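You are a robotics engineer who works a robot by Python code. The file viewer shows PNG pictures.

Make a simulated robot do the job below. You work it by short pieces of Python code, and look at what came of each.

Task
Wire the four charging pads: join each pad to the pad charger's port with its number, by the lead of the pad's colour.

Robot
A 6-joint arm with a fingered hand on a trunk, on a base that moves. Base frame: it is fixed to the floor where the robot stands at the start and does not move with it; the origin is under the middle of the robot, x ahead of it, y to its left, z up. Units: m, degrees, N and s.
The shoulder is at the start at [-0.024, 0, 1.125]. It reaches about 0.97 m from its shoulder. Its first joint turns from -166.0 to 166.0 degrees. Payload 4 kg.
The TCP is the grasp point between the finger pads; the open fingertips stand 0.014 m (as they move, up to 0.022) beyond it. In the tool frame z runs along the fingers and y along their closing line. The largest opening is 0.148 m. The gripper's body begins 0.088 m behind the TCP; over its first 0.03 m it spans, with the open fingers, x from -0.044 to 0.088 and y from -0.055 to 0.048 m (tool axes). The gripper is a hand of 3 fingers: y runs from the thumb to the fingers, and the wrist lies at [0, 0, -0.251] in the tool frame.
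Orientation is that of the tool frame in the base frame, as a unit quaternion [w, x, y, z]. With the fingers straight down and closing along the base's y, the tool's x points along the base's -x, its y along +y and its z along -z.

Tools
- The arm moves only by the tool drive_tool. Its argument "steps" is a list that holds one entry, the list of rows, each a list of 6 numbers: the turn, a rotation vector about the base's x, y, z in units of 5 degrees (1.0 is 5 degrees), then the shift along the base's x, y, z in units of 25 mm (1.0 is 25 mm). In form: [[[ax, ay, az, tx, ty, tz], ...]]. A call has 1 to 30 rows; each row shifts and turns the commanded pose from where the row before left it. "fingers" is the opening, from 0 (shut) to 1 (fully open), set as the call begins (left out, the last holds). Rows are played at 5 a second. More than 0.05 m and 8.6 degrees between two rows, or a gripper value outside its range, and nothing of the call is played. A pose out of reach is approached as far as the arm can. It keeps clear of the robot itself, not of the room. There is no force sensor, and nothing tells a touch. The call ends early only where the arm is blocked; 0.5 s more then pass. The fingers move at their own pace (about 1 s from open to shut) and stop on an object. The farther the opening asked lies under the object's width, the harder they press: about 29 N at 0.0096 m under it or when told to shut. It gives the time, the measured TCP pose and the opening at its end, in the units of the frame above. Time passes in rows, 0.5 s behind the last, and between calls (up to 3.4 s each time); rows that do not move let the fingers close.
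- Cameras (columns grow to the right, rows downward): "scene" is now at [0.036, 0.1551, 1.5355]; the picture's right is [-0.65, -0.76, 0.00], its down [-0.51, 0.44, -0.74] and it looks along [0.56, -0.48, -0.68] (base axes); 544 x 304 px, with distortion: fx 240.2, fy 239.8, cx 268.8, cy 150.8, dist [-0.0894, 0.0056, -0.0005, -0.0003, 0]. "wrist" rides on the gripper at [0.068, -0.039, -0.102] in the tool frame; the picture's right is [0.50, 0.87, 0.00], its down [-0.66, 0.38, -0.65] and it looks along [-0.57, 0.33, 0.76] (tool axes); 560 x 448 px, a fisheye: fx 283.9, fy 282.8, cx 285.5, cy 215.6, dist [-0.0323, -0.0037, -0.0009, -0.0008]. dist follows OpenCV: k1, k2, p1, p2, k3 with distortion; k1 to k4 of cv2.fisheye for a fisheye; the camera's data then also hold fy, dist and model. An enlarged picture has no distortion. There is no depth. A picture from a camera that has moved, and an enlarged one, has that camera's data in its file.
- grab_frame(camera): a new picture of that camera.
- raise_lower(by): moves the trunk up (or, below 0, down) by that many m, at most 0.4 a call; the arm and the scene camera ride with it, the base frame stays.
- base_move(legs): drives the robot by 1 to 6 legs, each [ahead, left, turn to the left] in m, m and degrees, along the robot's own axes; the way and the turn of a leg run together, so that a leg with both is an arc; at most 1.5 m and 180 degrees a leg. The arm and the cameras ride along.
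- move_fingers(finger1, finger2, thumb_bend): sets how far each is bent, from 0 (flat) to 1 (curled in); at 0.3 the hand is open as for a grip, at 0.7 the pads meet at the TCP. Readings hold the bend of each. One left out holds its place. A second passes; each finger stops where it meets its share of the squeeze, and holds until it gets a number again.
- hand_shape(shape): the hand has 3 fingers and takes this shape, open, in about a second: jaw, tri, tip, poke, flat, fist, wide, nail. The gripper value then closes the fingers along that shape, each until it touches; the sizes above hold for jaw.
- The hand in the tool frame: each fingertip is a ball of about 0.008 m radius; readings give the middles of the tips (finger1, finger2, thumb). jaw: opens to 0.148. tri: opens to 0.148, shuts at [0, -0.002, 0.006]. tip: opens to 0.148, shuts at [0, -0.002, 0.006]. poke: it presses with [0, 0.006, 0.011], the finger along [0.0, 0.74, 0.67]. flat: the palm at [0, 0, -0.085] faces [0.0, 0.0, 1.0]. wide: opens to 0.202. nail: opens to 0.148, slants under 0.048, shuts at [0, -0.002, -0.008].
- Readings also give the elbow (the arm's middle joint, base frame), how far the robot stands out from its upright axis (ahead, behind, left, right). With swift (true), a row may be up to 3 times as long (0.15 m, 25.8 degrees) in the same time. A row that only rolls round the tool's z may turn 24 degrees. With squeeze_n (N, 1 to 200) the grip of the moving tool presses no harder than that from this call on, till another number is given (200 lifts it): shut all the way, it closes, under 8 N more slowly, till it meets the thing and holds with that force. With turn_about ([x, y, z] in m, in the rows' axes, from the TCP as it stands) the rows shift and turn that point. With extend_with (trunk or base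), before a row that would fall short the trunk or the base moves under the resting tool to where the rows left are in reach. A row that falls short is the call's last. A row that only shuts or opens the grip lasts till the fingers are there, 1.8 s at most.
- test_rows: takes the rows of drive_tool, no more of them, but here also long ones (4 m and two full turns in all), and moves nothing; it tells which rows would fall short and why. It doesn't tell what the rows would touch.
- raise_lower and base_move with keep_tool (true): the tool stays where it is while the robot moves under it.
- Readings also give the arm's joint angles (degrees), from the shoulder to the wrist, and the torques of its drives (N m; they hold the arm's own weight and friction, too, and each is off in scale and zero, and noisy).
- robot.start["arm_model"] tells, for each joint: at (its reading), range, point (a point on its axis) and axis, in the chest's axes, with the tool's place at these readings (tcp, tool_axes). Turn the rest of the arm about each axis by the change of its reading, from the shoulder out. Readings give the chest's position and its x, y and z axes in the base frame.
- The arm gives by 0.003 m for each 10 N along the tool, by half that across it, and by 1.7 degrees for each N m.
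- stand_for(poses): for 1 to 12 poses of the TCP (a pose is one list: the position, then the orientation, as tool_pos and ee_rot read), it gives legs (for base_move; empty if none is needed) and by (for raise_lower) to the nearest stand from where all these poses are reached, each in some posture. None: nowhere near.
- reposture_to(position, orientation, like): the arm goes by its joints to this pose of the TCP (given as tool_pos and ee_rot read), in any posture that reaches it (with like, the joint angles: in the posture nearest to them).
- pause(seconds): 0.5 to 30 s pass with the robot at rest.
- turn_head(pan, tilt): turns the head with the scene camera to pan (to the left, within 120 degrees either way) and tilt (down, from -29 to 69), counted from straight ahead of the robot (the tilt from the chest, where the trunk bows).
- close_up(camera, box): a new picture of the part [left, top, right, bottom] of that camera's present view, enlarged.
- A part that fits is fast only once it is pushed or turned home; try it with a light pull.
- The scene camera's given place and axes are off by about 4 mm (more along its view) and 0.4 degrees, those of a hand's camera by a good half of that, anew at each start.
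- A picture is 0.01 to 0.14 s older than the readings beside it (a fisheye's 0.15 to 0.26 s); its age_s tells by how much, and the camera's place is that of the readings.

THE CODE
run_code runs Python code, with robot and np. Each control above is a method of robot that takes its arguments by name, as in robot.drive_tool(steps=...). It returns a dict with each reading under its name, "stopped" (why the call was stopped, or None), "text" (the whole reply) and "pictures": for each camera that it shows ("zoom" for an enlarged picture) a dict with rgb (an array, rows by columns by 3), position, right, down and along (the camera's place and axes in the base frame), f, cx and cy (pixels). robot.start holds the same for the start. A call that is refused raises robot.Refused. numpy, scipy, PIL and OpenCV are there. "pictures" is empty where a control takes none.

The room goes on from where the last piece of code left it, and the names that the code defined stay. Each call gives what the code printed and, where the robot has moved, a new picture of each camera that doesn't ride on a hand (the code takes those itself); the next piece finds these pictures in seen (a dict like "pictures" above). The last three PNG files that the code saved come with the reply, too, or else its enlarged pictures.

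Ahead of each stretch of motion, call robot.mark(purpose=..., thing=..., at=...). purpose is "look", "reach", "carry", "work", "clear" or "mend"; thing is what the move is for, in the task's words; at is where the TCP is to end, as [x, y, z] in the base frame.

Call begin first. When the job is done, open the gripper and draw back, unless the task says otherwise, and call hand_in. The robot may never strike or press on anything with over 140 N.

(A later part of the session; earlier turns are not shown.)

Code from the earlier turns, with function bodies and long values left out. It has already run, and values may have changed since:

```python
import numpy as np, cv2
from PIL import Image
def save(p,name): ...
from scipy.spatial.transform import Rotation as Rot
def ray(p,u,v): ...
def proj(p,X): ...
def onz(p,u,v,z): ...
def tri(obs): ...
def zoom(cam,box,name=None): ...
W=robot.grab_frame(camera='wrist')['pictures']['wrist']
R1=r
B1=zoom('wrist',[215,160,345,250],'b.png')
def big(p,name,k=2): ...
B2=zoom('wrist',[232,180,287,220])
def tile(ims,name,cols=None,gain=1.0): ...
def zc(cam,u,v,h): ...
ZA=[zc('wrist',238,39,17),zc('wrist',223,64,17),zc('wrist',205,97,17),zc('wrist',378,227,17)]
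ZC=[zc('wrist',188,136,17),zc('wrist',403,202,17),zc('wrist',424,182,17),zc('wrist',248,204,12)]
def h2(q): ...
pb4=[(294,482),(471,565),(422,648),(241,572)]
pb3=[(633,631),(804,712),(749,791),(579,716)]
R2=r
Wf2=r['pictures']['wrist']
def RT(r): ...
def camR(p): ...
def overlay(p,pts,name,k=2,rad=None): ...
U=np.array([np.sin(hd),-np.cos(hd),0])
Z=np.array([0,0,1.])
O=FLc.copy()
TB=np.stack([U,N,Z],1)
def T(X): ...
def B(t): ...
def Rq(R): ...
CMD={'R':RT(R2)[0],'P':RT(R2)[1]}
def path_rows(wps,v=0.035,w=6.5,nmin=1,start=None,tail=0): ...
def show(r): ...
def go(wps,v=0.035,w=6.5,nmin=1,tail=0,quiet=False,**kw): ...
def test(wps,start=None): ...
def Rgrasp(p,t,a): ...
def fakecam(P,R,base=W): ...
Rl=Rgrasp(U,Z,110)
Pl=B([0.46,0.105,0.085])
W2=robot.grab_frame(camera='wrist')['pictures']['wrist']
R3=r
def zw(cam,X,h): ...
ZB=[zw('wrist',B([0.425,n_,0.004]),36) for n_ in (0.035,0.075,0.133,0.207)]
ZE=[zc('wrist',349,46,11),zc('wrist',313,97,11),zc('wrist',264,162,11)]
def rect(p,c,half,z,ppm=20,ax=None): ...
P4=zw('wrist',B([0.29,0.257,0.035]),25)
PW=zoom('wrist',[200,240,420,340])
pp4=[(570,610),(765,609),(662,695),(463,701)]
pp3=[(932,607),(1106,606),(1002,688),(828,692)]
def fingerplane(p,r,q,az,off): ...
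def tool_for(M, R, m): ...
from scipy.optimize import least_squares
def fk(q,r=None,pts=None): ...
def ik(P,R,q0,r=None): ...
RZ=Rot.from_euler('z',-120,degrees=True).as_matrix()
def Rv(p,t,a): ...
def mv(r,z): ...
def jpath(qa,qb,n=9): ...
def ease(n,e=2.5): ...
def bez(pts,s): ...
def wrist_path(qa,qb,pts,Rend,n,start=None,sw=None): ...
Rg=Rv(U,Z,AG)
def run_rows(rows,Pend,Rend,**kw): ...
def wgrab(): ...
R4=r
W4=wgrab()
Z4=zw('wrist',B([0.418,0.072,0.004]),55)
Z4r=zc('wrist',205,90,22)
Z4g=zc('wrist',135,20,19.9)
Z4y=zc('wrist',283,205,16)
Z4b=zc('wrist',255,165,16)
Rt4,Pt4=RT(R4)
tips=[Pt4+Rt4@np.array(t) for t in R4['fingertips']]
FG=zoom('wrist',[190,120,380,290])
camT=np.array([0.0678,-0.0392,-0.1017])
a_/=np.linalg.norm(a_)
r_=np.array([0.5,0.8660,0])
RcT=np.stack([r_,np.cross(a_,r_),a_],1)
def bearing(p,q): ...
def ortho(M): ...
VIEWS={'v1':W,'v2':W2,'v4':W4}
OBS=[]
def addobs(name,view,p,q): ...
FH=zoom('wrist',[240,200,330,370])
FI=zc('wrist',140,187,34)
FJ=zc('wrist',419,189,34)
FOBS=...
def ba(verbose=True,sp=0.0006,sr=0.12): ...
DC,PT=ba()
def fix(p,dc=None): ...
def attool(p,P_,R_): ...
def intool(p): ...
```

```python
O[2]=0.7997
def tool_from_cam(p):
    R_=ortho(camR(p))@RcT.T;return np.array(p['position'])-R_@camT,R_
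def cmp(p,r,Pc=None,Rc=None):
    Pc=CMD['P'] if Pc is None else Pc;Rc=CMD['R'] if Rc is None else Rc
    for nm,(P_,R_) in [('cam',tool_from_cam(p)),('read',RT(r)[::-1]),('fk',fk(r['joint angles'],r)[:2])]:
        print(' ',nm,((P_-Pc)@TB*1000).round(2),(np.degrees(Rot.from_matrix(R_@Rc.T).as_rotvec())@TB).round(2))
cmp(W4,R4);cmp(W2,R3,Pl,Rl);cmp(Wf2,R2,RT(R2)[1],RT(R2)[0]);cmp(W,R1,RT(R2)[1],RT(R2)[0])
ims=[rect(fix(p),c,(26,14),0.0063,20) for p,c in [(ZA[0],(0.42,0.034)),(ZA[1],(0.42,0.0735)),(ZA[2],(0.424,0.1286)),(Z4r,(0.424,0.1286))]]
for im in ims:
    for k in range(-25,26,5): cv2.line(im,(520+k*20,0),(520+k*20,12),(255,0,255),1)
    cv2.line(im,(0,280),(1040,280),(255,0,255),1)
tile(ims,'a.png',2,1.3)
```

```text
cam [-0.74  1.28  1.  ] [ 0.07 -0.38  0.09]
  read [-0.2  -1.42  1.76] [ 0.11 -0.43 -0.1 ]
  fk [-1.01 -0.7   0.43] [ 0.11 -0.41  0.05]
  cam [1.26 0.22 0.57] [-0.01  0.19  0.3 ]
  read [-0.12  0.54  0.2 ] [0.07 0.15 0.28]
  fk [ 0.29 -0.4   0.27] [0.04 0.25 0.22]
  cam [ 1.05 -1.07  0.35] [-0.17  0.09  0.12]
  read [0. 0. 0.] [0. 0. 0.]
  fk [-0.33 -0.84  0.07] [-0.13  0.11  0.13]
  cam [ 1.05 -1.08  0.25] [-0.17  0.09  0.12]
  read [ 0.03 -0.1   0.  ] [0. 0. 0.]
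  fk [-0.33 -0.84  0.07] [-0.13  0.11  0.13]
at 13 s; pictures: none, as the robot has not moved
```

View /workdir/runs/start0/a.png

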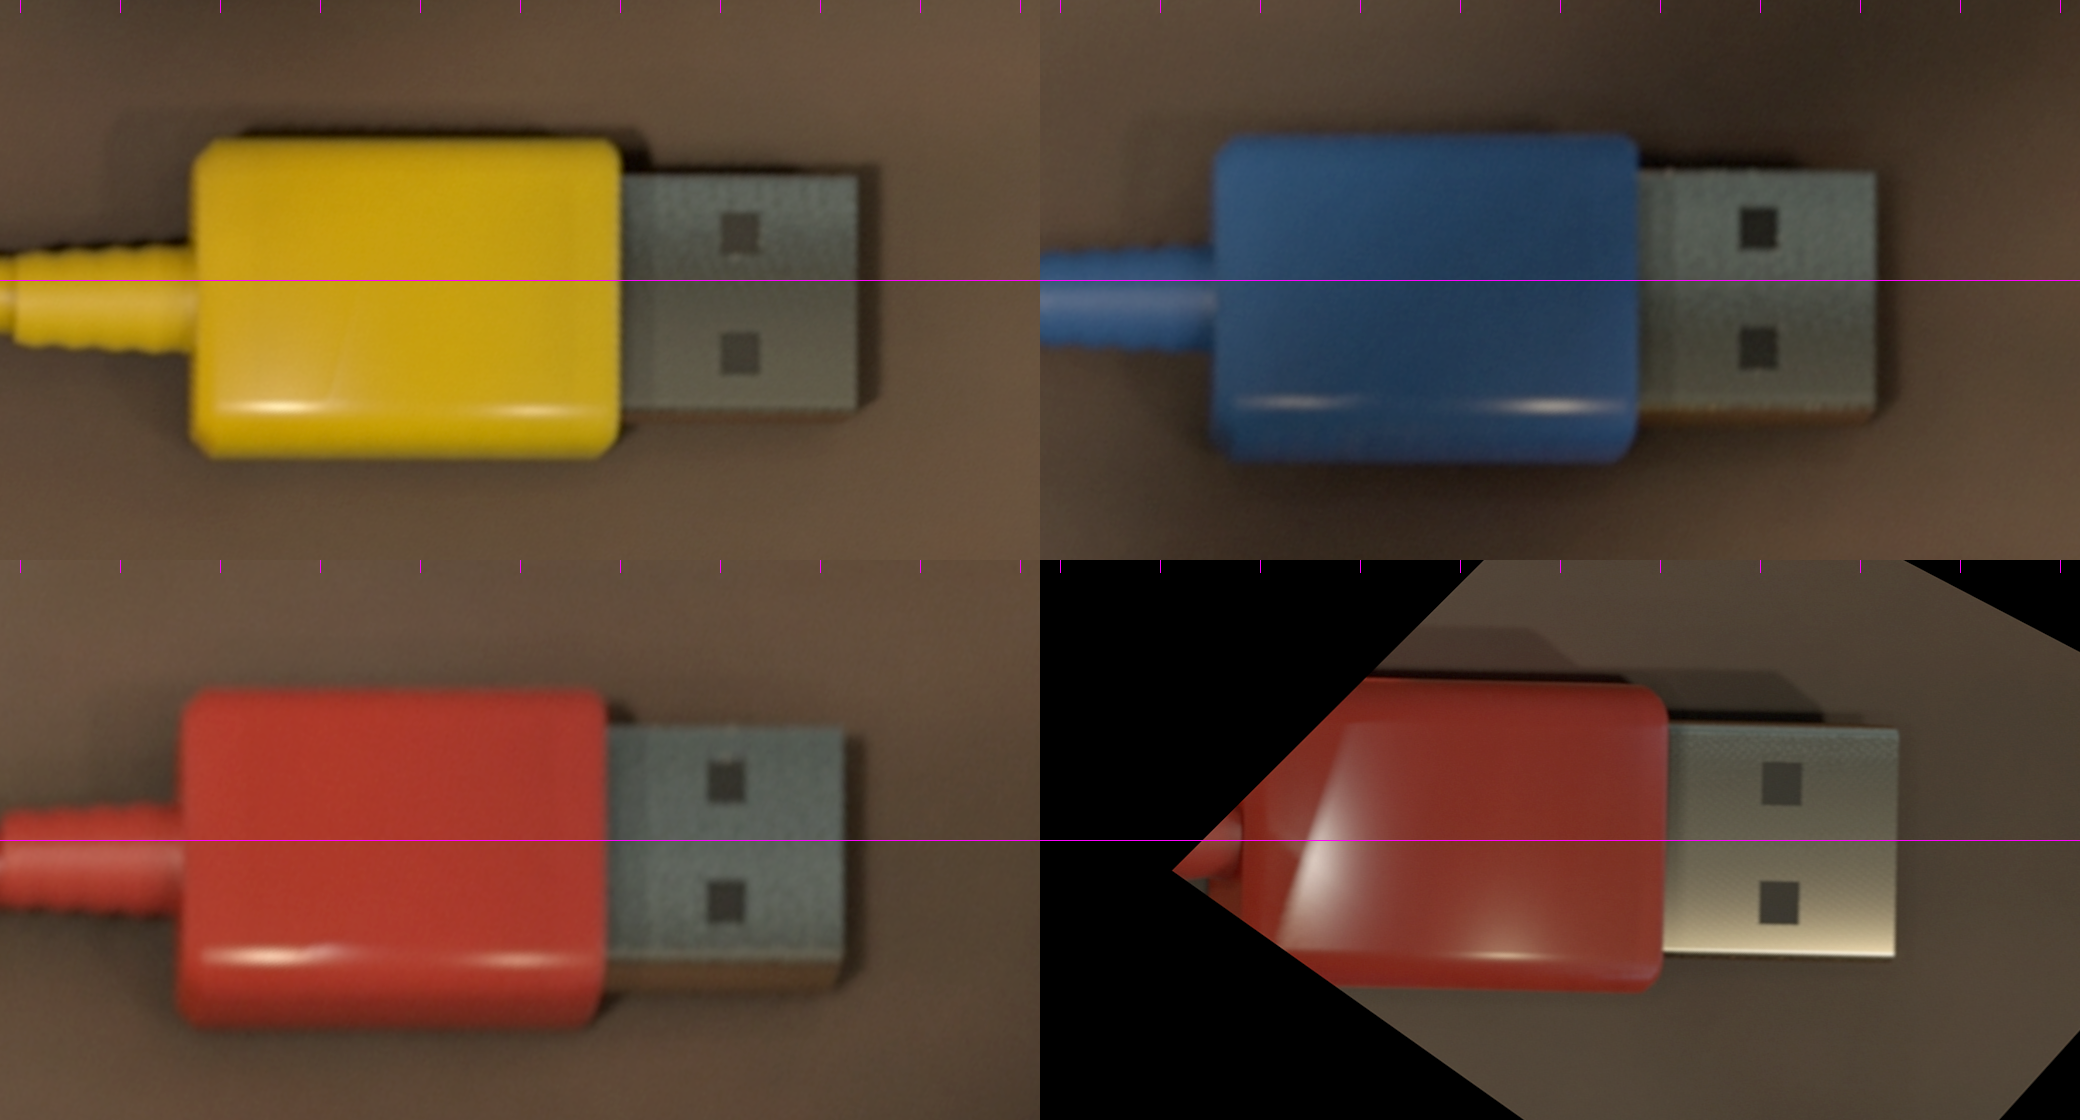

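```python
bias=np.array([-0.74,1.28,1.0])/1000
Mg=B(np.array([0.4055,0.0737,0.011])-bias)
Pg=tool_for(Mg,Rg,mv(0.0235,0.0062))
r=go([(Pg,Rg)],v=0.012,tail=1);R5=r
W5=wgrab();cmp(W5,R5)
Z5=zoom('wrist',[215,125,365,275]);big(Z5,'a.png')
Z5r=zw('wrist',B([0.424,0.1286,0.006]),50)
S5=zw('scene',B([0.39,0.06,0.01]),26);big(S5,'b.png')
tile([rect(fix(Z5),(0.42,0.0735),(26,14),0.0063,20),rect(fix(Z5r),(0.424,0.1286),(26,14),0.0063,20),rect(fix(ZE[2]),(0.424,0.1286),(26,14),0.0063,20)],'c.png',2,1.3)
```

```text
t 14.0 tcp(T) [410.5526  73.3087  22.6   ] err mm(T) [ 0.3882  0.8887 -0.0926] rot err [ 0.0701 -0.5296 -0.1157] stopped None
 bend [0.62, 0.62, 0.62] tips [[0.0199, 0.0123, 0.0062], [-0.0203, 0.0113, 0.0062], [-0.0006, -0.0238, 0.0063]] 
 q [-0.6, 44.7, 0.0, 113.6, 103.7, -47.2, 40.6] tau [0.91, -20.42, 0.37, -2.96, -0.16, -0.95, -0.12]
  cam [ 1.04  0.53 -0.21] [-0.   -0.32  0.14]
  read [ 0.39  0.89 -0.09] [ 0.07 -0.53 -0.12]
  fk [-0.6  -0.28 -0.01] [-0.01 -0.39  0.18]
at 14 s; pictures: scene, a.png, b.png
```

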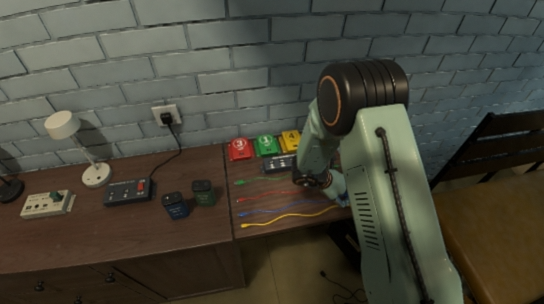

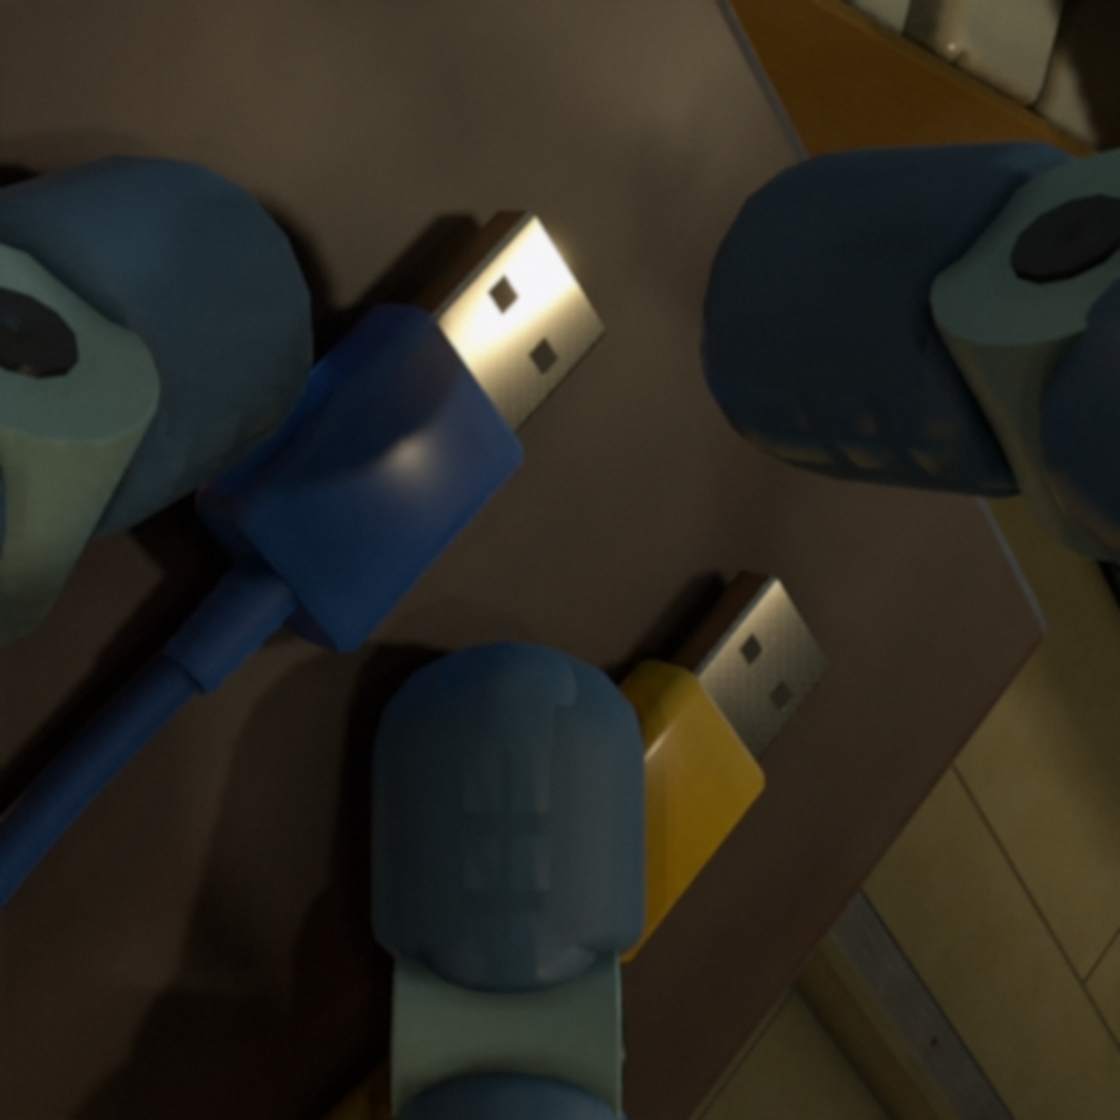

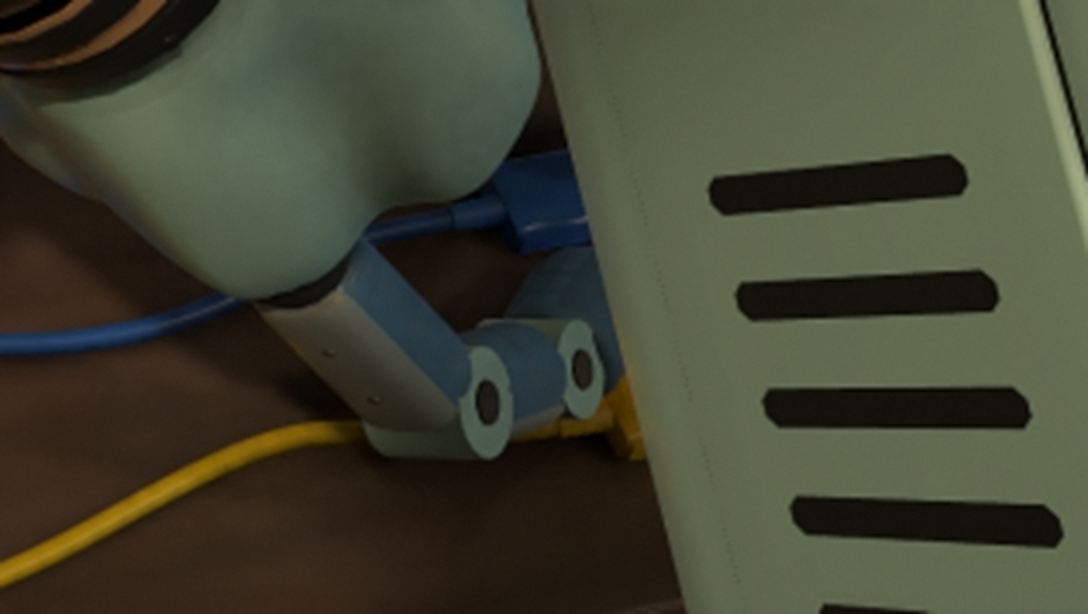

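```python
from scipy.ndimage import map_coordinates, gaussian_filter
# plug frame: x = side, y = top-face normal, z = plug axis (forward), origin at the tip's middle; mm
DA=dict(sw=6.0,st=2.25,sl=12.0,hs=3.0,hp=6.0,hw=1.05,hl=1.0,bw=7.9,bt=4.0,bl=21.5,rb=2.4,rs=0.25,kind='A')
DCp=dict(sw=4.1,st=1.2,sl=6.7,bw=5.9,bt=3.2,bl=17.5,rb=2.4,rs=1.15,kind='C')
def rrsil(w,t,rb,o,z0,z1,grp):
    """the two silhouette lines of a rounded bar along z, seen from o"""
    out=[];cs=[np.array([a*(w-rb),b*(t-rb)]) for a in(1,-1) for b in(1,-1)]
    d=-o[:2]/np.linalg.norm(o[:2])
    for sg in (1,-1):
        nrm=sg*np.array([-d[1],d[0]]);c=max(cs,key=lambda c:c@nrm)
        dd=c-o[:2];dd/=np.linalg.norm(dd);nrm=sg*np.array([-dd[1],dd[0]]);q=c+rb*nrm
        out.append(([q[0],q[1],z0],[q[0],q[1],z1],grp+('+' if sg>0 else '-')))
    return out
def plug_segs(D,o):
    S=[];f=1 if o[1]>0 else -1
    w,t,l=D['sw'],D['st'],D['sl']
    S+=rrsil(w,t,D['rs'],o,-0.6,-l+(3.5 if D['kind']=='A' else 2.8),'shell')
    S.append(([-w+D['rs']+.3,f*t,0],[w-D['rs']-.3,f*t,0],'tip'))
    if D['kind']=='A':
        for c in (-D['hs'],D['hs']):
            a,b=D['hw'],D['hl'];z=-D['hp']
            for p,q in [((c-a*.7,z-b),(c+a*.7,z-b)),((c-a*.7,z+b),(c+a*.7,z+b)),((c-a,z-b*.7),(c-a,z+b*.7)),((c+a,z-b*.7),(c+a,z+b*.7))]:
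                S.append(([p[0],f*t,p[1]],[q[0],f*t,q[1]],'hole'))
        sg=1 if o[0]>0 else -1
        if abs(o[0])>25: S.append(([sg*w,-t+.5,0],[sg*w,t-.5,0],'tipside'))
    S+=rrsil(D['bw'],D['bt'],D['rb'],o,-l-2.0,-l-D['bl']+2.0,'body')
    return S
def prep(p,sig=1.0):
    im=(p['rgb']/255.)**0.6
    return np.stack([gaussian_filter(im[...,k],sig) for k in range(3)],0)
def find_edges(p,im,A,Bv,k,n):
    s=np.linspace(0,1,n)[:,None];X=A*(1-s)+Bv*s;q=proj(p,X);e=proj(p,np.array([A,Bv]));tg=e[1]-e[0];tg/=np.linalg.norm(tg);nr=np.array([-tg[1],tg[0]])
    ks=np.arange(-k-1,k+1.01,0.25);out=[]
    for i in range(n):
        if not(4<q[i,0]<im.shape[2]-5 and 4<q[i,1]<im.shape[1]-5): continue
        g=q[i]+ks[:,None,None]*nr+np.array([-2,-1,0,1,2.])[None,:,None]*tg
        pr=np.stack([map_coordinates(im[c],[g[...,1],g[...,0]],order=1,mode='nearest').mean(1) for c in range(3)],1)
        gr=np.linalg.norm(pr[4:]-pr[:-4],axis=1);kk=ks[2:-2]
        j=np.argmax(gr*np.exp(-0.5*(kk/(k*0.9))**2))
        while 0<j<len(gr)-1 and max(gr[j-1],gr[j+1])>gr[j]: j+=1 if gr[j+1]>gr[j-1] else -1
        if j in(0,len(gr)-1) or gr[j]<0.004: continue
        m=(np.abs(kk-kk[j])<1.1);wgt=np.clip(gr[m]-0.7*gr[j],0,None);off=(kk[m]*wgt).sum()/wgt.sum()
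        out.append((s[i,0],q[i]+off*nr,nr,gr[j]))
    return out
def finger_mask(p,tips,X):
    """True where the sight line to X (tool frame) passes a fingertip"""
    o=p['position'];d=X-o;L=np.linalg.norm(d);d=d/L
    for t in tips:
        t=np.array(t);e=np.array([t[0],t[1],0]);e/=np.linalg.norm(e)
        for c,rad in ((t+e*0.001,0.0095),(t+e*0.007-Z*0.004,0.0115),(t+e*0.014-Z*0.012,0.012)):
            s=(c-o)@d
            if s<L and np.linalg.norm(o+s*d-c)<rad: return True
    return False
def edgefit(p,segf,R0,t0,ks=(9,5,3,2),mask=None,prior=None,skip=(),draw=None,free='rt',step=0.6,sig=1.0):
    im=prep(p,sig);R_,t_=R0.copy(),np.array(t0,float)
    for k in ks:
        o=R_.T@(p['position']-t_)*1000;Ms=[];Q=[];Nn=[];G=[];segs=[s for s in segf(o) if s[2] not in skip]
        for a,b,g in segs:
            a=np.array(a,float)/1000;b=np.array(b,float)/1000;n=max(3,int(np.linalg.norm(a-b)*1000/step))
            for s,q,nr,gr in find_edges(p,im,t_+R_@a,t_+R_@b,k,n):
                m=a*(1-s)+b*s
                if mask and mask(t_+R_@m): continue
                Ms.append(m);Q.append(q);Nn.append(nr);G.append(g)
        Ms,Q,Nn=map(np.array,(Ms,Q,Nn))
        def pose(x): return (Rot.from_rotvec(x[3:]).as_matrix()@R_ if 'r' in free else R_),t_+x[:3]
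        def f(x):
            Rr,tt=pose(x);e=((proj(p,tt+Ms@Rr.T)-Q)*Nn).sum(1)
            sc=max(0.6,k/4);e=sc*np.sign(e)*np.sqrt(np.log1p((e/sc)**2))/1.5
            ex=prior(Rr,tt) if prior else []
            return np.concatenate([e,ex,x[:3]/0.02,x[3:]/0.5])
        s=least_squares(f,np.zeros(6),x_scale=[1e-3]*3+[1e-2]*3);R_,t_=pose(s.x)
    e=((proj(p,t_+Ms@R_.T)-Q)*Nn).sum(1)
    cov=np.linalg.inv(s.jac.T@s.jac)
    vis=cv2.resize(np.clip(255*(p['rgb']/255.)**0.7,0,255).astype(np.uint8),None,fx=2,fy=2,interpolation=cv2.INTER_CUBIC)
    for a,b,g in segs:
        q=(proj(p,t_+np.array([a,b])/1000@R_.T)+.5)*2-.5;cv2.line(vis,tuple((q[0]*16).astype(int).tolist()),tuple((q[1]*16).astype(int).tolist()),(255,0,255),1,cv2.LINE_AA,4)
    for q,ee in zip(Q,e): cv2.circle(vis,tuple((((q+.5)*2-.5)*16).astype(int).tolist()),24,(0,255,0) if abs(ee)<1 else (255,128,0),-1,cv2.LINE_AA,4)
    if draw: Image.fromarray(vis).save(draw)
    G=np.array(G)
    return R_,t_,dict(res={g:(int((G==g).sum()),round(float(np.median(e[G==g])),2),round(float(np.median(np.abs(e[G==g]))),2)) for g in sorted(set(G))},sd=np.sqrt(np.diag(cov)),vis=vis,cov=cov)
def pnp(p,pts,qs,R0,t0,prior=None):
    pts=np.array(pts,float)/1000;qs=np.array(qs,float)
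    def f(x):
        Rr=Rot.from_rotvec(x[3:]).as_matrix()@R0
        return np.concatenate([(proj(p,t0+x[:3]+pts@Rr.T)-qs).ravel()/1.0,x[:3]/0.004,x[3:]/0.15,prior(Rr,t0+x[:3]) if prior else []])
    s=least_squares(f,np.zeros(6),x_scale=1e-3);return Rot.from_rotvec(s.x[3:]).as_matrix()@R0,t0+s.x[:3]
def Rplug(p,t): return np.stack([np.cross(t,p),t,p],1)
def ptsA(f=1): return [[6,2.25*f,0],[-6,2.25*f,0],[3,2.25*f,-6],[-3,2.25*f,-6]]
def descr(R_,t_):
    """plug pose in the turned hand frame (free finger at -y)"""
    Rr=RZ@R_;tt=RZ@t_*1000;p=Rr[:,2]
    a=np.degrees(np.arctan2(-p[1],p[2]));lean=np.degrees(np.arcsin(p[0]));x=Rr[:,0]
    roll=np.degrees(np.arcsin(x@np.cross(p,[1,0,0])/np.linalg.norm(np.cross(p,[1,0,0]))))
    return 'tip %s slant %.2f lean %.2f roll %.2f'%(tt.round(2),a,lean,roll)
def tips_in_plug(R_,t_,r): return (np.array(r['fingertips'])-t_)@R_*1000
Z5z=zoom('wrist',[240,145,310,215]);p=intool(Z5z)
R0=Rg.T@Rplug(U,Z);t0=Rg.T@(B([0.4358,0.0735,0.004])-CMD['P'])
pp=intool(Z5)
print(proj(pp,t0+np.array(ptsA())/1000@R0.T)*2)
R0,t0=pnp(pp,ptsA(),[h2(q) for q in [(534,212),(606,328),(503,294),(543,356)]],R0,t0)
Rp,tp,inf=edgefit(p,lambda o:plug_segs(DA,o),R0,t0,mask=lambda X:finger_mask(p,R5['fingertips'],X),draw='a.png')
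print(descr(Rp,tp),inf['res'],inf['sd']);print(tips_in_plug(Rp,tp,R5))
print('world',T(CMD['P']+Rg@tp)*1000,(Rg@Rp).T@TB)
```

```text
[[539.8465 192.1208]
 [617.6798 317.826 ]
 [509.5256 279.1241]
 [550.0733 341.4643]]
tip [ 1.28 -2.86 34.24] slant 43.67 lean 0.91 roll 0.68 {np.str_('body+'): (12, -0.09, 0.11), np.str_('body-'): (29, 0.01, 0.13), np.str_('hole'): (24, -0.17, 0.29), np.str_('shell+'): (13, 0.13, 0.13), np.str_('shell-'): (13, -0.28, 0.38), np.str_('tip'): (18, 0.03, 0.05), np.str_('tipside'): (4, 0.49, 0.49)} [0.0002 0.0001 0.0004 0.0065 0.0116 0.007 ]
[[  0.0729  34.211   -6.1118]
 [-19.2412   8.4358 -30.1876]
 [ 20.9991   8.4918 -31.0936]]
world [436.3917  71.1406   0.5034] [[ 0.0156  0.9998 -0.0123]
 [ 0.0234  0.0119  0.9997]
 [ 0.9996 -0.0159 -0.0232]]
at 14 s; pictures: a.png
```

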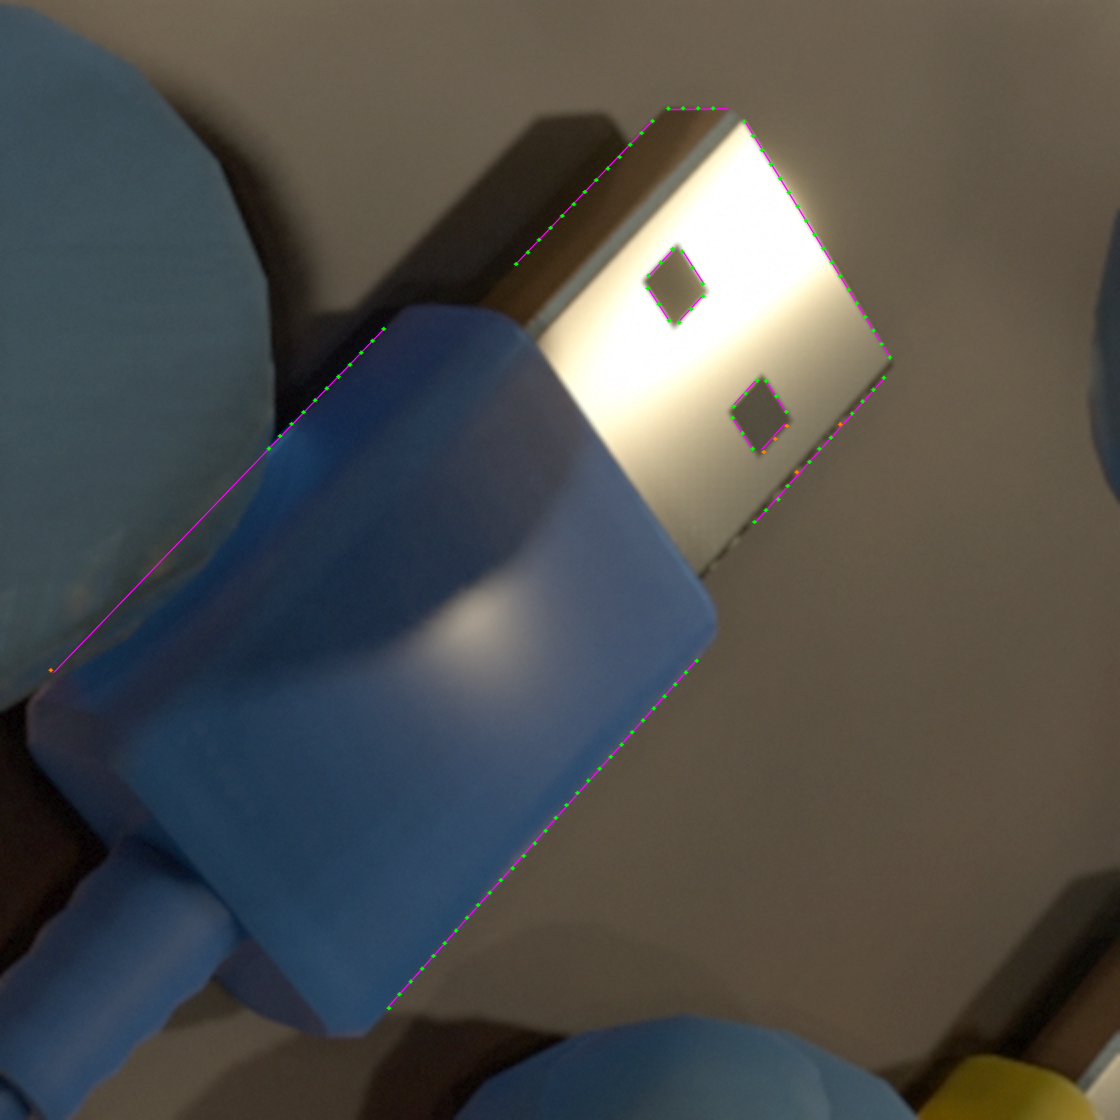

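```python
def collect(p,segf,R_,t_,k=2,mask=None,step=0.5,sig=1.0):
    im=prep(p,sig);o=R_.T@(p['position']-t_)*1000;out=[]
    for i,(a,b,g) in enumerate(segf(o)):
        a=np.array(a,float)/1000;b=np.array(b,float)/1000;n=max(3,int(np.linalg.norm(a-b)*1000/step))
        for s,q,nr,gr in find_edges(p,im,t_+R_@a,t_+R_@b,k,n):
            if mask and mask(t_+R_@(a*(1-s)+b*s)): continue
            out.append((i,s,q,nr))
    return out
def shapefit(items,D,keys,sp=0.001,sr=0.5):
    D=dict(D);items=[list(i) for i in items]
    for it in range(3):
        obs=[collect(p,lambda o:plug_segs(D,o),R_,t_,3 if it==0 else 2,m) for p,R_,t_,m,_,_ in items]
        def f(x):
            Dx=dict(D);Dx.update({k:x[i] for i,k in enumerate(keys)});res=[]
            for j,(p,R_,t_,m,Rw,tw) in enumerate(items):
                y=x[len(keys)+6*j:len(keys)+6*j+6];Rr=Rot.from_rotvec(y[3:]/100).as_matrix()@R_;tt=t_+y[:3]/1000
                sg=plug_segs(Dx,R_.T@(p['position']-t_)*1000);ob=obs[j]
                M=np.array([np.array(sg[i][0])*(1-s)+np.array(sg[i][1])*s for i,s,_,_ in ob])/1000
                e=((proj(p,tt+M@Rr.T)-np.array([o[2] for o in ob]))*np.array([o[3] for o in ob])).sum(1)
                res+=list(0.6*np.sign(e)*np.sqrt(np.log1p((e/0.6)**2)))+list((tt-tw)/sp)+list(np.degrees(Rot.from_matrix(Rr@Rw.T).as_rotvec())/sr)
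            return np.array(res+[(x[i]-D[k])/1.0 for i,k in enumerate(keys)])
        s=least_squares(f,np.concatenate([[D[k] for k in keys],np.zeros(6*len(items))]))
        D.update({k:float(s.x[i]) for i,k in enumerate(keys)})
        for j,itx in enumerate(items):
            y=s.x[len(keys)+6*j:len(keys)+6*j+6];itx[1]=Rot.from_rotvec(y[3:]/100).as_matrix()@itx[1];itx[2]=itx[2]+y[:3]/1000
    sd=np.sqrt(np.diag(np.linalg.inv(s.jac.T@s.jac)))
    print({k:(round(D[k],3),round(sd[i],3)) for i,k in enumerate(keys)})
    return D,items
items=[];Rw=Rplug(U,Z)
tw={'y':B([0.4367,0.0337,0.004]),'b':B([0.4357,0.0735,0.004]),'r':B([0.4405,0.1286,0.004])}
D0=dict(DA,sw=5.85,sl=11.8,hp=5.9,bw=7.75,bl=21.3)
for p,c in [(ZA[0],'y'),(ZA[1],'b'),(ZA[2],'r'),(ZB[0],'y'),(ZB[1],'b'),(ZB[2],'r'),(Z4r,'r'),(Z5z,'b')]:
    p=fix(p);best=None
    R_,t_,inf=edgefit(p,lambda o:plug_segs(D0,o),Rw,tw[c],ks=(22,12,6,3),prior=lambda Rr,tt:list((tt-tw[c])/0.001)+list(np.degrees(Rot.from_matrix(Rr@Rw.T).as_rotvec())/0.4),skip=('hole',))
    items.append((p,R_,t_,None,Rw,tw[c],inf['vis']))
tile([cv2.resize(i[6],(560,560),interpolation=cv2.INTER_AREA) for i in items],'a.png',4)
```

```text
at 14 s; pictures: none, as the robot has not moved
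```

View /workdir/runs/start0/a.png

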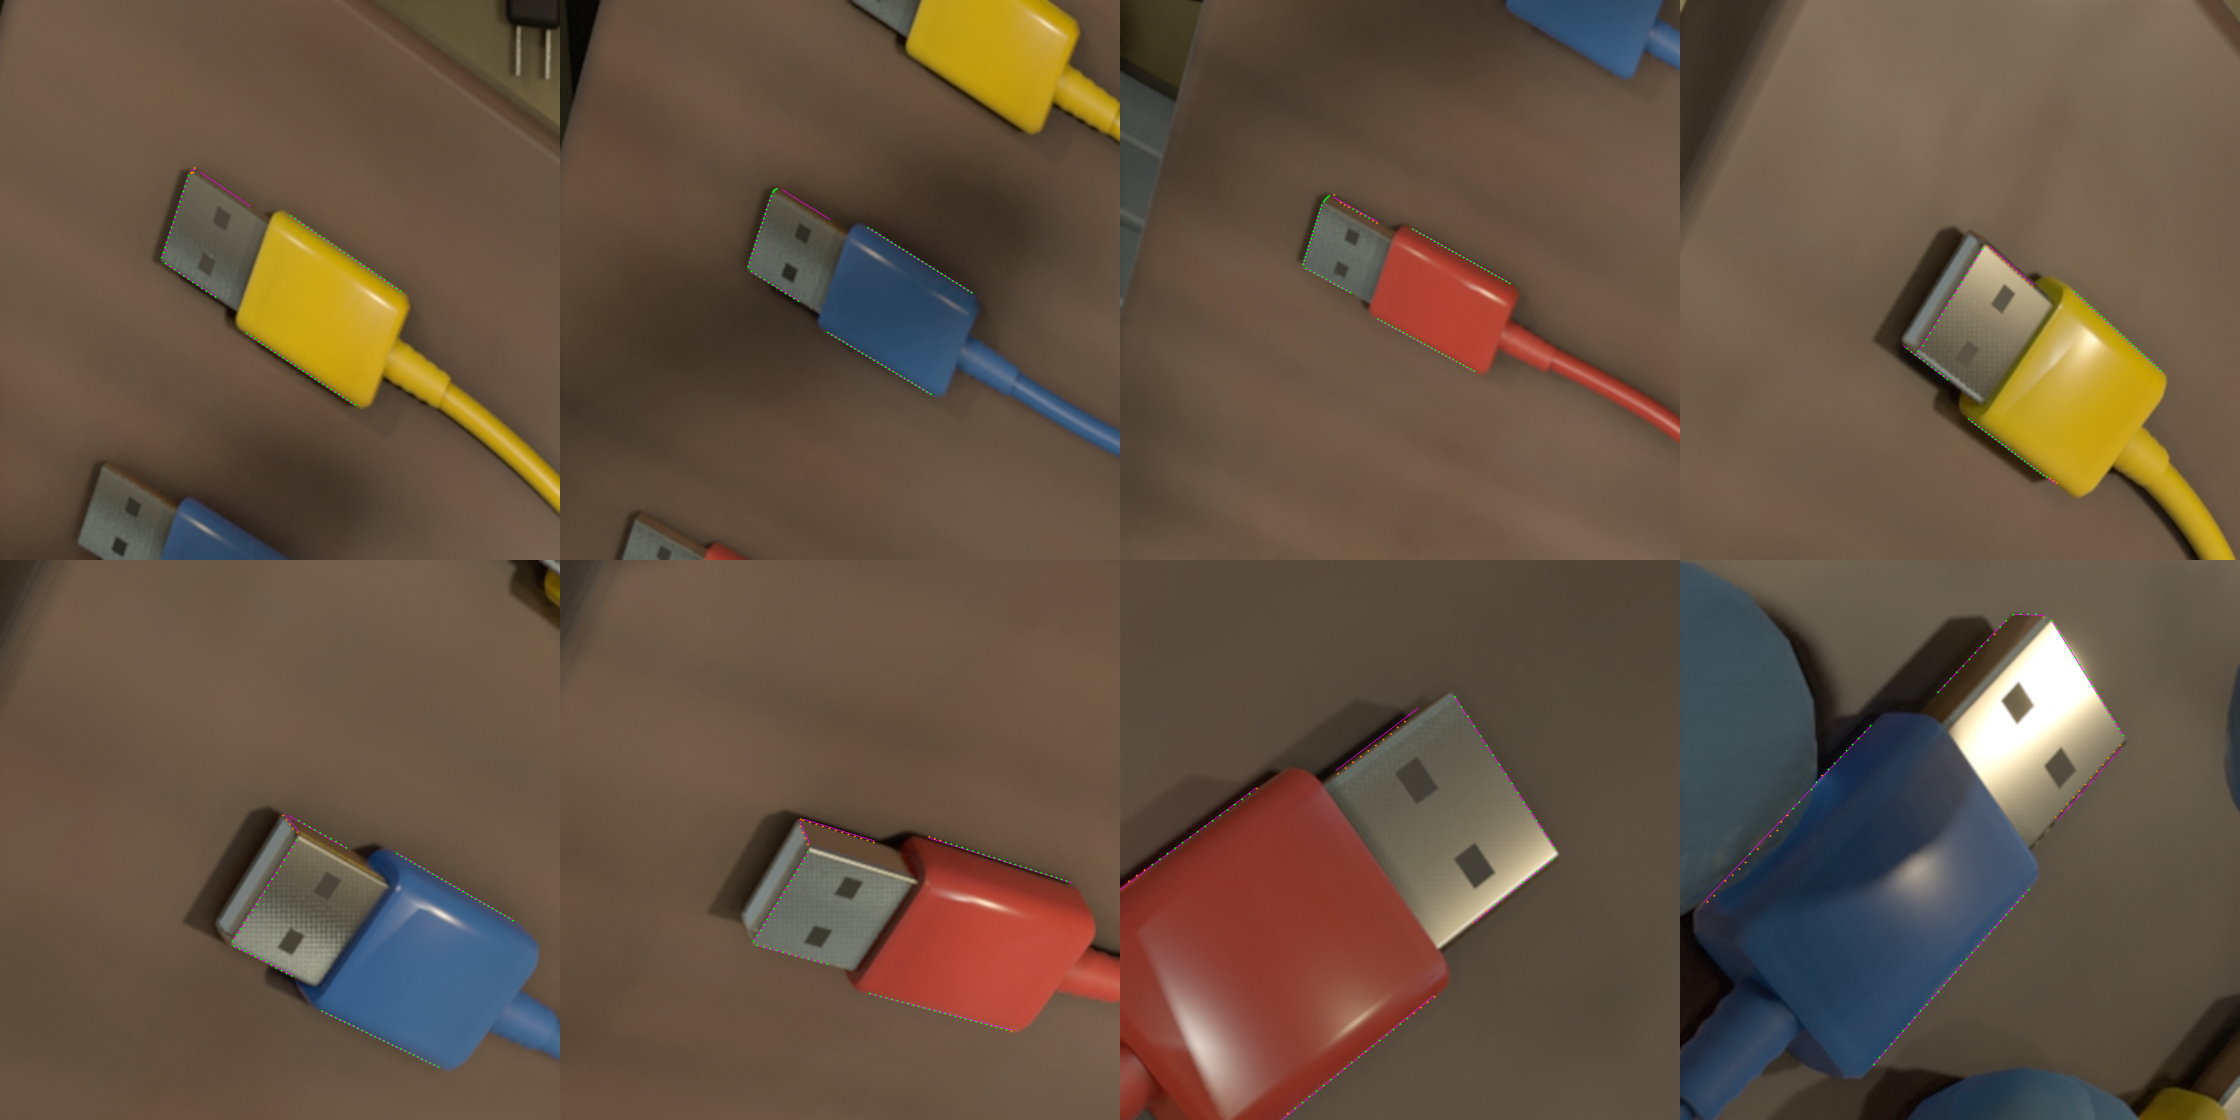

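```python
its=[i[:6] for i in items]
its[7]=its[7][:3]+((lambda X:finger_mask(intool(Z5z),R5['fingertips'],Rg.T@(X-CMD['P']))),)+its[7][4:]
DA2,its2=shapefit(its,D0,['sw','st','hs','hp','hw','hl','bw','bt','rb'],sp=0.0015,sr=0.7)
for i in its2: print((T(i[2])*1000).round(2),(np.degrees(Rot.from_matrix(i[1]@Rw.T).as_rotvec())@TB).round(2))
p=intool(Z5z)
Rp,tp,inf=edgefit(p,lambda o:plug_segs(DA2,o),Rp,tp,mask=lambda X:finger_mask(p,R5['fingertips'],X))
print(descr(Rp,tp),inf['res']);print(tips_in_plug(Rp,tp,R5))
print('world',T(CMD['P']+Rg@tp)*1000,(Rg@Rp).T@TB)
```

```text
{'sw': (5.782, np.float64(0.019)), 'st': (2.28, np.float64(0.033)), 'hs': (2.994, np.float64(0.014)), 'hp': (5.819, np.float64(0.022)), 'hw': (1.065, np.float64(0.013)), 'hl': (0.971, np.float64(0.012)), 'bw': (7.804, np.float64(0.028)), 'bt': (5.707, np.float64(0.386)), 'rb': (4.701, np.float64(0.538))}
[436.72  33.31   4.68] [ 0.12 -0.1  -0.  ]
[435.51  72.73   5.72] [ 0.11 -0.07  0.09]
[440.46 129.38   2.12] [ 0.22 -0.38  0.08]
[437.05  33.94   3.74] [ 0.25 -0.11  0.42]
[436.03  73.36   3.8 ] [-0.01 -0.37 -0.19]
[441.07 128.08   4.91] [-0.22 -0.5   0.2 ]
[441.09 128.32   3.49] [ 0.15 -0.14 -1.21]
[436.38  72.96   2.45] [ 0.73 -0.27  0.18]
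tip [ 0.09 -3.42 32.22] slant 45.26 lean -0.44 roll -1.52 {np.str_('body+'): (12, -0.11, 0.5), np.str_('body-'): (28, 0.26, 0.45), np.str_('hole'): (24, -0.13, 0.23), np.str_('shell+'): (12, 0.27, 0.27), np.str_('shell-'): (12, -0.43, 0.43), np.str_('tip'): (17, 0.02, 0.07), np.str_('tipside'): (5, 0.41, 0.65)}
[[  0.2838  32.5404  -4.1387]
 [-19.4123   8.1959 -29.3666]
 [ 20.8108   6.7106 -29.3365]]
world [435.3623  72.3308   2.3257] [[-0.0077  0.9996  0.0266]
 [-0.0042 -0.0266  0.9996]
 [ 1.      0.0076  0.0045]]
at 14 s; pictures: none, as the robot has not moved
```

```python
D0=dict(DA2,bt=4.0,rb=2.4)
DA2,its2=shapefit(its2,D0,['sw','st','hs','hp','hw','hl','bw','rb','rs'],sp=0.0015,sr=0.7)
for i in its2: print((T(i[2])*1000).round(2),(np.degrees(Rot.from_matrix(i[1]@Rw.T).as_rotvec())@TB).round(2))
Rp,tp,inf=edgefit(p,lambda o:plug_segs(DA2,o),Rp,tp,mask=lambda X:finger_mask(p,R5['fingertips'],X))
print(descr(Rp,tp),inf['res']);print(tips_in_plug(Rp,tp,R5))
print('world',T(CMD['P']+Rg@tp)*1000,(Rg@Rp).T@TB)
```

```text
{'sw': (5.833, np.float64(0.027)), 'st': (2.302, np.float64(0.046)), 'hs': (2.983, np.float64(0.014)), 'hp': (5.813, np.float64(0.022)), 'hw': (1.064, np.float64(0.012)), 'hl': (0.97, np.float64(0.013)), 'bw': (7.748, np.float64(0.028)), 'rb': (2.374, np.float64(0.103)), 'rs': (0.519, np.float64(0.122))}
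[436.74  33.31   4.58] [ 0.16 -0.22 -0.05]
[435.62  72.94   4.94] [ 0.24 -0.17  0.09]
[440.48 129.46   1.95] [ 0.13 -0.44  0.08]
[437.44  33.85   4.3 ] [ 0.8  -0.18  0.09]
[435.82  73.45   3.48] [ 0.11 -0.41 -0.16]
[441.68 127.51   5.84] [ 0.15 -0.43  0.19]
[440.8 128.3   4. ] [-0.34  0.15 -1.45]
[436.12  73.21   2.85] [0.71 0.03 0.2 ]
tip [-0.21 -3.56 31.56] slant 44.76 lean -0.22 roll -1.08 {np.str_('body+'): (12, 0.01, 0.3), np.str_('body-'): (28, 0.29, 0.48), np.str_('hole'): (24, -0.05, 0.18), np.str_('shell+'): (12, 0.06, 0.36), np.str_('shell-'): (12, -0.45, 0.45), np.str_('tip'): (16, 0.0, 0.1), np.str_('tipside'): (6, 0.01, 0.51)}
[[ -0.2955  31.9468  -4.0493]
 [-19.9036   7.2383 -28.9903]
 [ 20.3295   6.0597 -29.1079]]
world [434.9961  72.633    2.8914] [[-0.0038  0.9998  0.0189]
 [ 0.0042 -0.0189  0.9998]
 [ 1.      0.0039 -0.0042]]
at 14 s; pictures: none, as the robot has not moved
```

```python
DA=DA2
def plugpose(r,R0,t0,D=None,ks=(14,8,4,2),draw=None,h=36,back=14,prior=None,skip=()):
    D=D or DA
    pw=intool(wgrab());q=proj(pw,t0-R0[:,2]*back/1000)[0]
    p=zoom('wrist',[q[0]-h,q[1]-h,q[0]+h,q[1]+h]);pt=intool(p)
    R_,t_,inf=edgefit(pt,lambda o:plug_segs(D,o),R0,t0,ks=ks,mask=lambda X:finger_mask(pt,r['fingertips'],X),draw=draw,prior=prior,skip=skip)
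    print(descr(R_,t_),{str(k):v for k,v in inf['res'].items()});print(' tips in plug',tips_in_plug(R_,t_,r).round(1).tolist())
    inf['p']=p
    return R_,t_,inf
d=np.array([-0.001,0,-0.004])@TB.T
r=go([(CMD['P']+d,Rg)],v=0.004,tail=1);R6=r
Rp6,tp6,inf=plugpose(r,Rp,tp-Rg.T@d,draw='a.png');cmp(inf['p'],r)
print('moved rel. to plug',(Rg@(tp-tp6))@TB*1000)
```

```text
t 15.1 tcp(T) [407.8165  72.6814  20.7   ] err mm(T) [-1.3479  0.2614  2.0074] rot err [ 0.1732 -0.4976  0.0241] stopped None
 bend [0.62, 0.62, 0.62] tips [[0.0199, 0.0123, 0.0062], [-0.0203, 0.0113, 0.0062], [0.0001, -0.0213, 0.0048]] 
 q [-0.7, 45.0, 0.0, 113.4, 103.6, -47.3, 41.1] tau [0.77, -16.87, 0.33, -1.7, 0.08, 0.32, -0.09]
tip [ 1.82 -4.77 33.48] slant 40.97 lean 1.91 roll 2.37 {'body+': (9, 0.16, 0.16), 'body-': (28, 0.17, 0.74), 'hole': (3, -1.91, 1.91), 'shell+': (12, -0.23, 0.23), 'shell-': (12, -0.14, 0.3), 'tip': (16, 0.04, 0.11), 'tipside': (6, 0.08, 0.4)}
 tips in plug [[-0.5, 31.9, -8.4], [-19.4, 4.5, -30.9], [18.9, 8.0, -32.4]]
  cam [0.72 1.66 2.72] [ 0.16 -0.48  0.1 ]
  read [-1.35  0.26  2.01] [ 0.17 -0.5   0.02]
  fk [-0.05  0.18  2.51] [ 0.24 -0.5  -0.  ]
moved rel. to plug [-2.2119  2.0285  0.4968]
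at 15 s; pictures: scene, a.png
```

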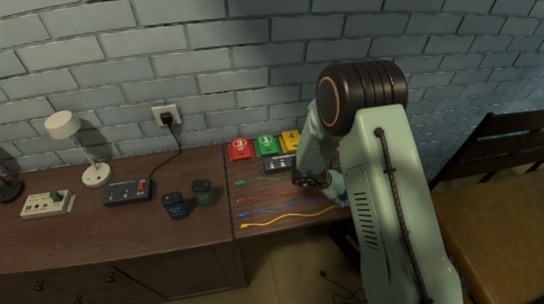

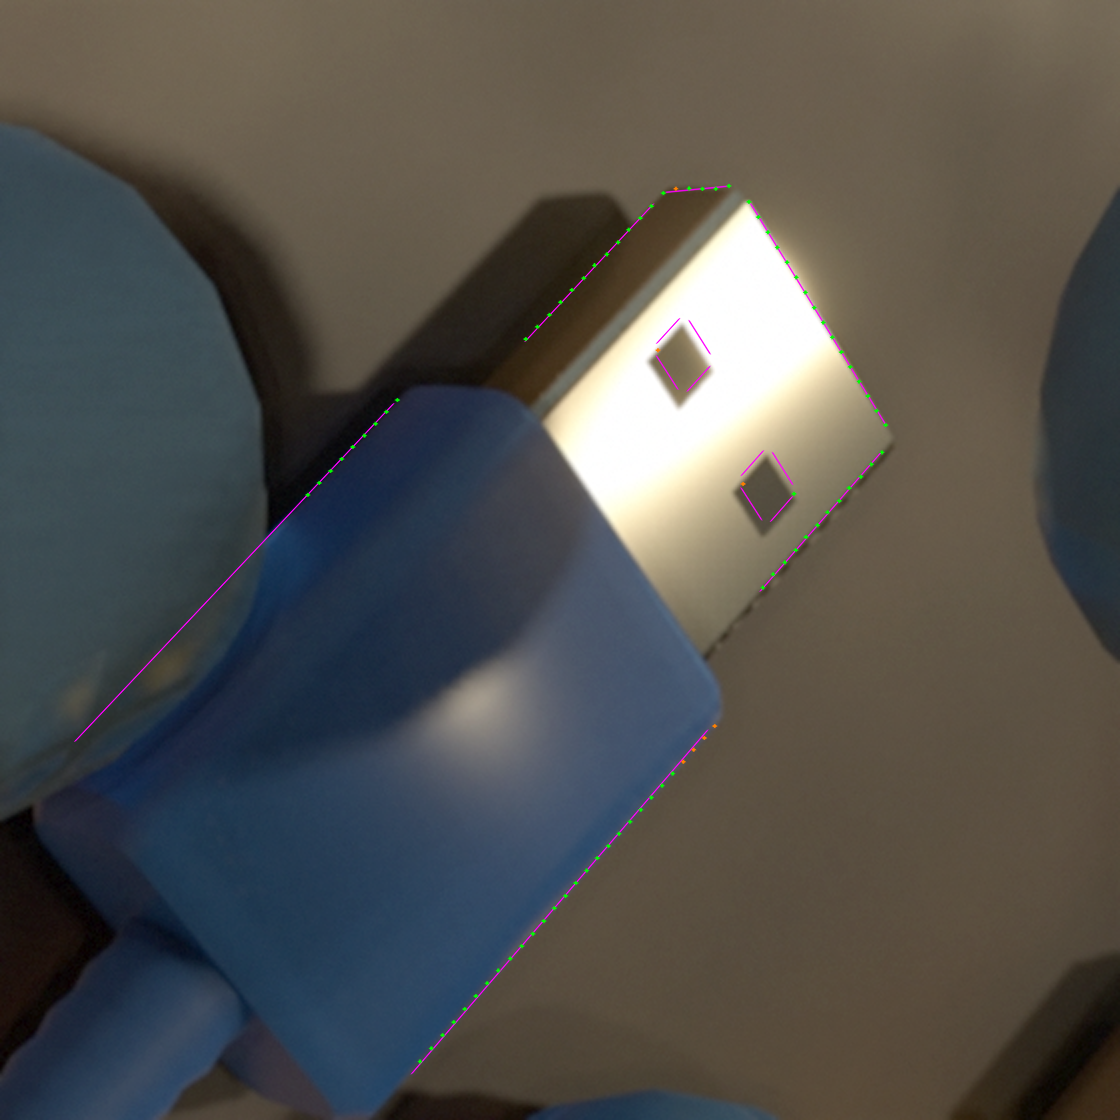

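```python
def robust_fit(pt,D,R0,t0,tips,prior=None,draw=None,skip=(),K=22):
    m=lambda X:finger_mask(pt,tips,X);sf=lambda o:plug_segs(D,o)
    vd=t0-pt['position'];vd/=np.linalg.norm(vd)
    pr=lambda Rr,tt:list(np.degrees(Rot.from_matrix(Rr@R0.T).as_rotvec())/0.7)+[(tt-t0)@vd/0.001]
    best=None
    for dx,dy in [(0,0),(1,0),(-1,0),(0,1),(0,-1),(1,1),(-1,-1),(1,-1),(-1,1)]:
        t1=t0+0.0012*(dx*pt['right']+dy*pt['down'])
        try:
            R_,t_,inf=edgefit(pt,sf,R0,t1,ks=(K,12,6),mask=m,prior=pr,skip=('hole',)+tuple(skip),step=1.0)
            R_,t_,inf=edgefit(pt,sf,R_,t_,ks=(8,5,3,2),mask=m,prior=prior,skip=skip)
        except Exception as e: continue
        sc=sum(n*np.exp(-a**2) for n,_,a in inf['res'].values())
        if best is None or sc>best[0]+0.5: best=(sc,R_,t_,inf)
        if D['kind']=='A' and 'hole' in inf['res'] and inf['res']['hole'][0]>=22 and inf['res']['hole'][2]<0.45: best=(sc,R_,t_,inf);break
    if draw: Image.fromarray(best[3]['vis']).save(draw)
    return best[1:]
def plugpose(r,R0,t0,D=None,draw=None,h=36,back=14,prior=None,skip=(),p=None):
    D=D or DA
    if p is None:
        pw=intool(wgrab());q=proj(pw,t0-R0[:,2]*back/1000)[0]
        p=zoom('wrist',[q[0]-h,q[1]-h,q[0]+h,q[1]+h])
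    pt=intool(p)
    R_,t_,inf=robust_fit(pt,D,R0,t0,r['fingertips'],prior,draw,skip)
    print(descr(R_,t_),{str(k):v for k,v in inf['res'].items()});print(' tips in plug',tips_in_plug(R_,t_,r).round(1).tolist())
    inf['p']=p
    return R_,t_,inf
Rp6,tp6,inf=plugpose(r,Rp,tp-Rg.T@d*0.4,p=inf['p'])
print('moved rel. to plug',(Rg@(tp-tp6))@TB*1000)
```

```text
tip [ 0.7  -5.43 31.29] slant 44.68 lean -0.26 roll -0.81 {'body+': (7, -0.0, 0.17), 'body-': (28, 0.23, 0.42), 'hole': (24, -0.03, 0.2), 'shell+': (12, 0.19, 0.23), 'shell-': (12, -0.71, 0.71), 'tip': (16, -0.0, 0.07), 'tipside': (6, 0.05, 0.51)}
 tips in plug [[0.4, 30.4, -5.2], [-19.0, 5.6, -30.1], [19.4, 7.0, -30.0]]
moved rel. to plug [-1.1359  0.9124 -1.5154]
at 15 s; pictures: none, as the robot has not moved
```

```python
r=go([(CMD['P']+np.array([0,0,-0.0005]),Rg)],tail=2,fingers=0.07);R7=r;print(r['width'])
Rp7,tp7,inf=plugpose(r,Rp6,tp6,draw='a.png');cmp(inf['p'],r)
Z7=zoom('wrist',[215,125,365,275]);big(Z7,'b.png')
```

```text
t 16.2 tcp(T) [410.5526  73.3087  19.7   ] err mm(T) [1.3882 0.8887 1.5074] rot err [ 0.0245 -0.3187  0.2141] stopped None
 bend [0.74, 0.7, 0.67] tips [[0.0028, 0.0014, 0.0003], [-0.0074, 0.0092, 0.0029], [0.0, -0.0102, 0.0029]] 
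 q [-0.7, 45.1, 0.0, 113.4, 103.7, -47.2, 40.9] tau [1.49, -18.3, 1.22, -2.24, -0.05, -0.57, -0.08]
0.0149
tip [ 3.89 -7.18 36.87] slant 49.91 lean -3.88 roll 2.39 {'body+': (1, -0.11, 0.11), 'body-': (2, 0.0, 0.08), 'hole': (11, -0.09, 0.21), 'shell+': (12, -0.05, 0.1), 'tip': (11, 0.01, 0.18), 'tipside': (5, -0.64, 1.07)}
 tips in plug [[4.8, 25.6, -26.3], [-6.7, 19.9, -29.2], [14.0, 18.7, -30.3]]
  cam [0.35 1.8  3.17] [ 0.01 -0.32  0.11]
  read [1.39 0.89 1.51] [ 0.02 -0.32  0.21]
  fk [-0.44 -0.43  1.85] [ 0.01 -0.38  0.07]
at 16 s; pictures: scene, a.png, b.png
```

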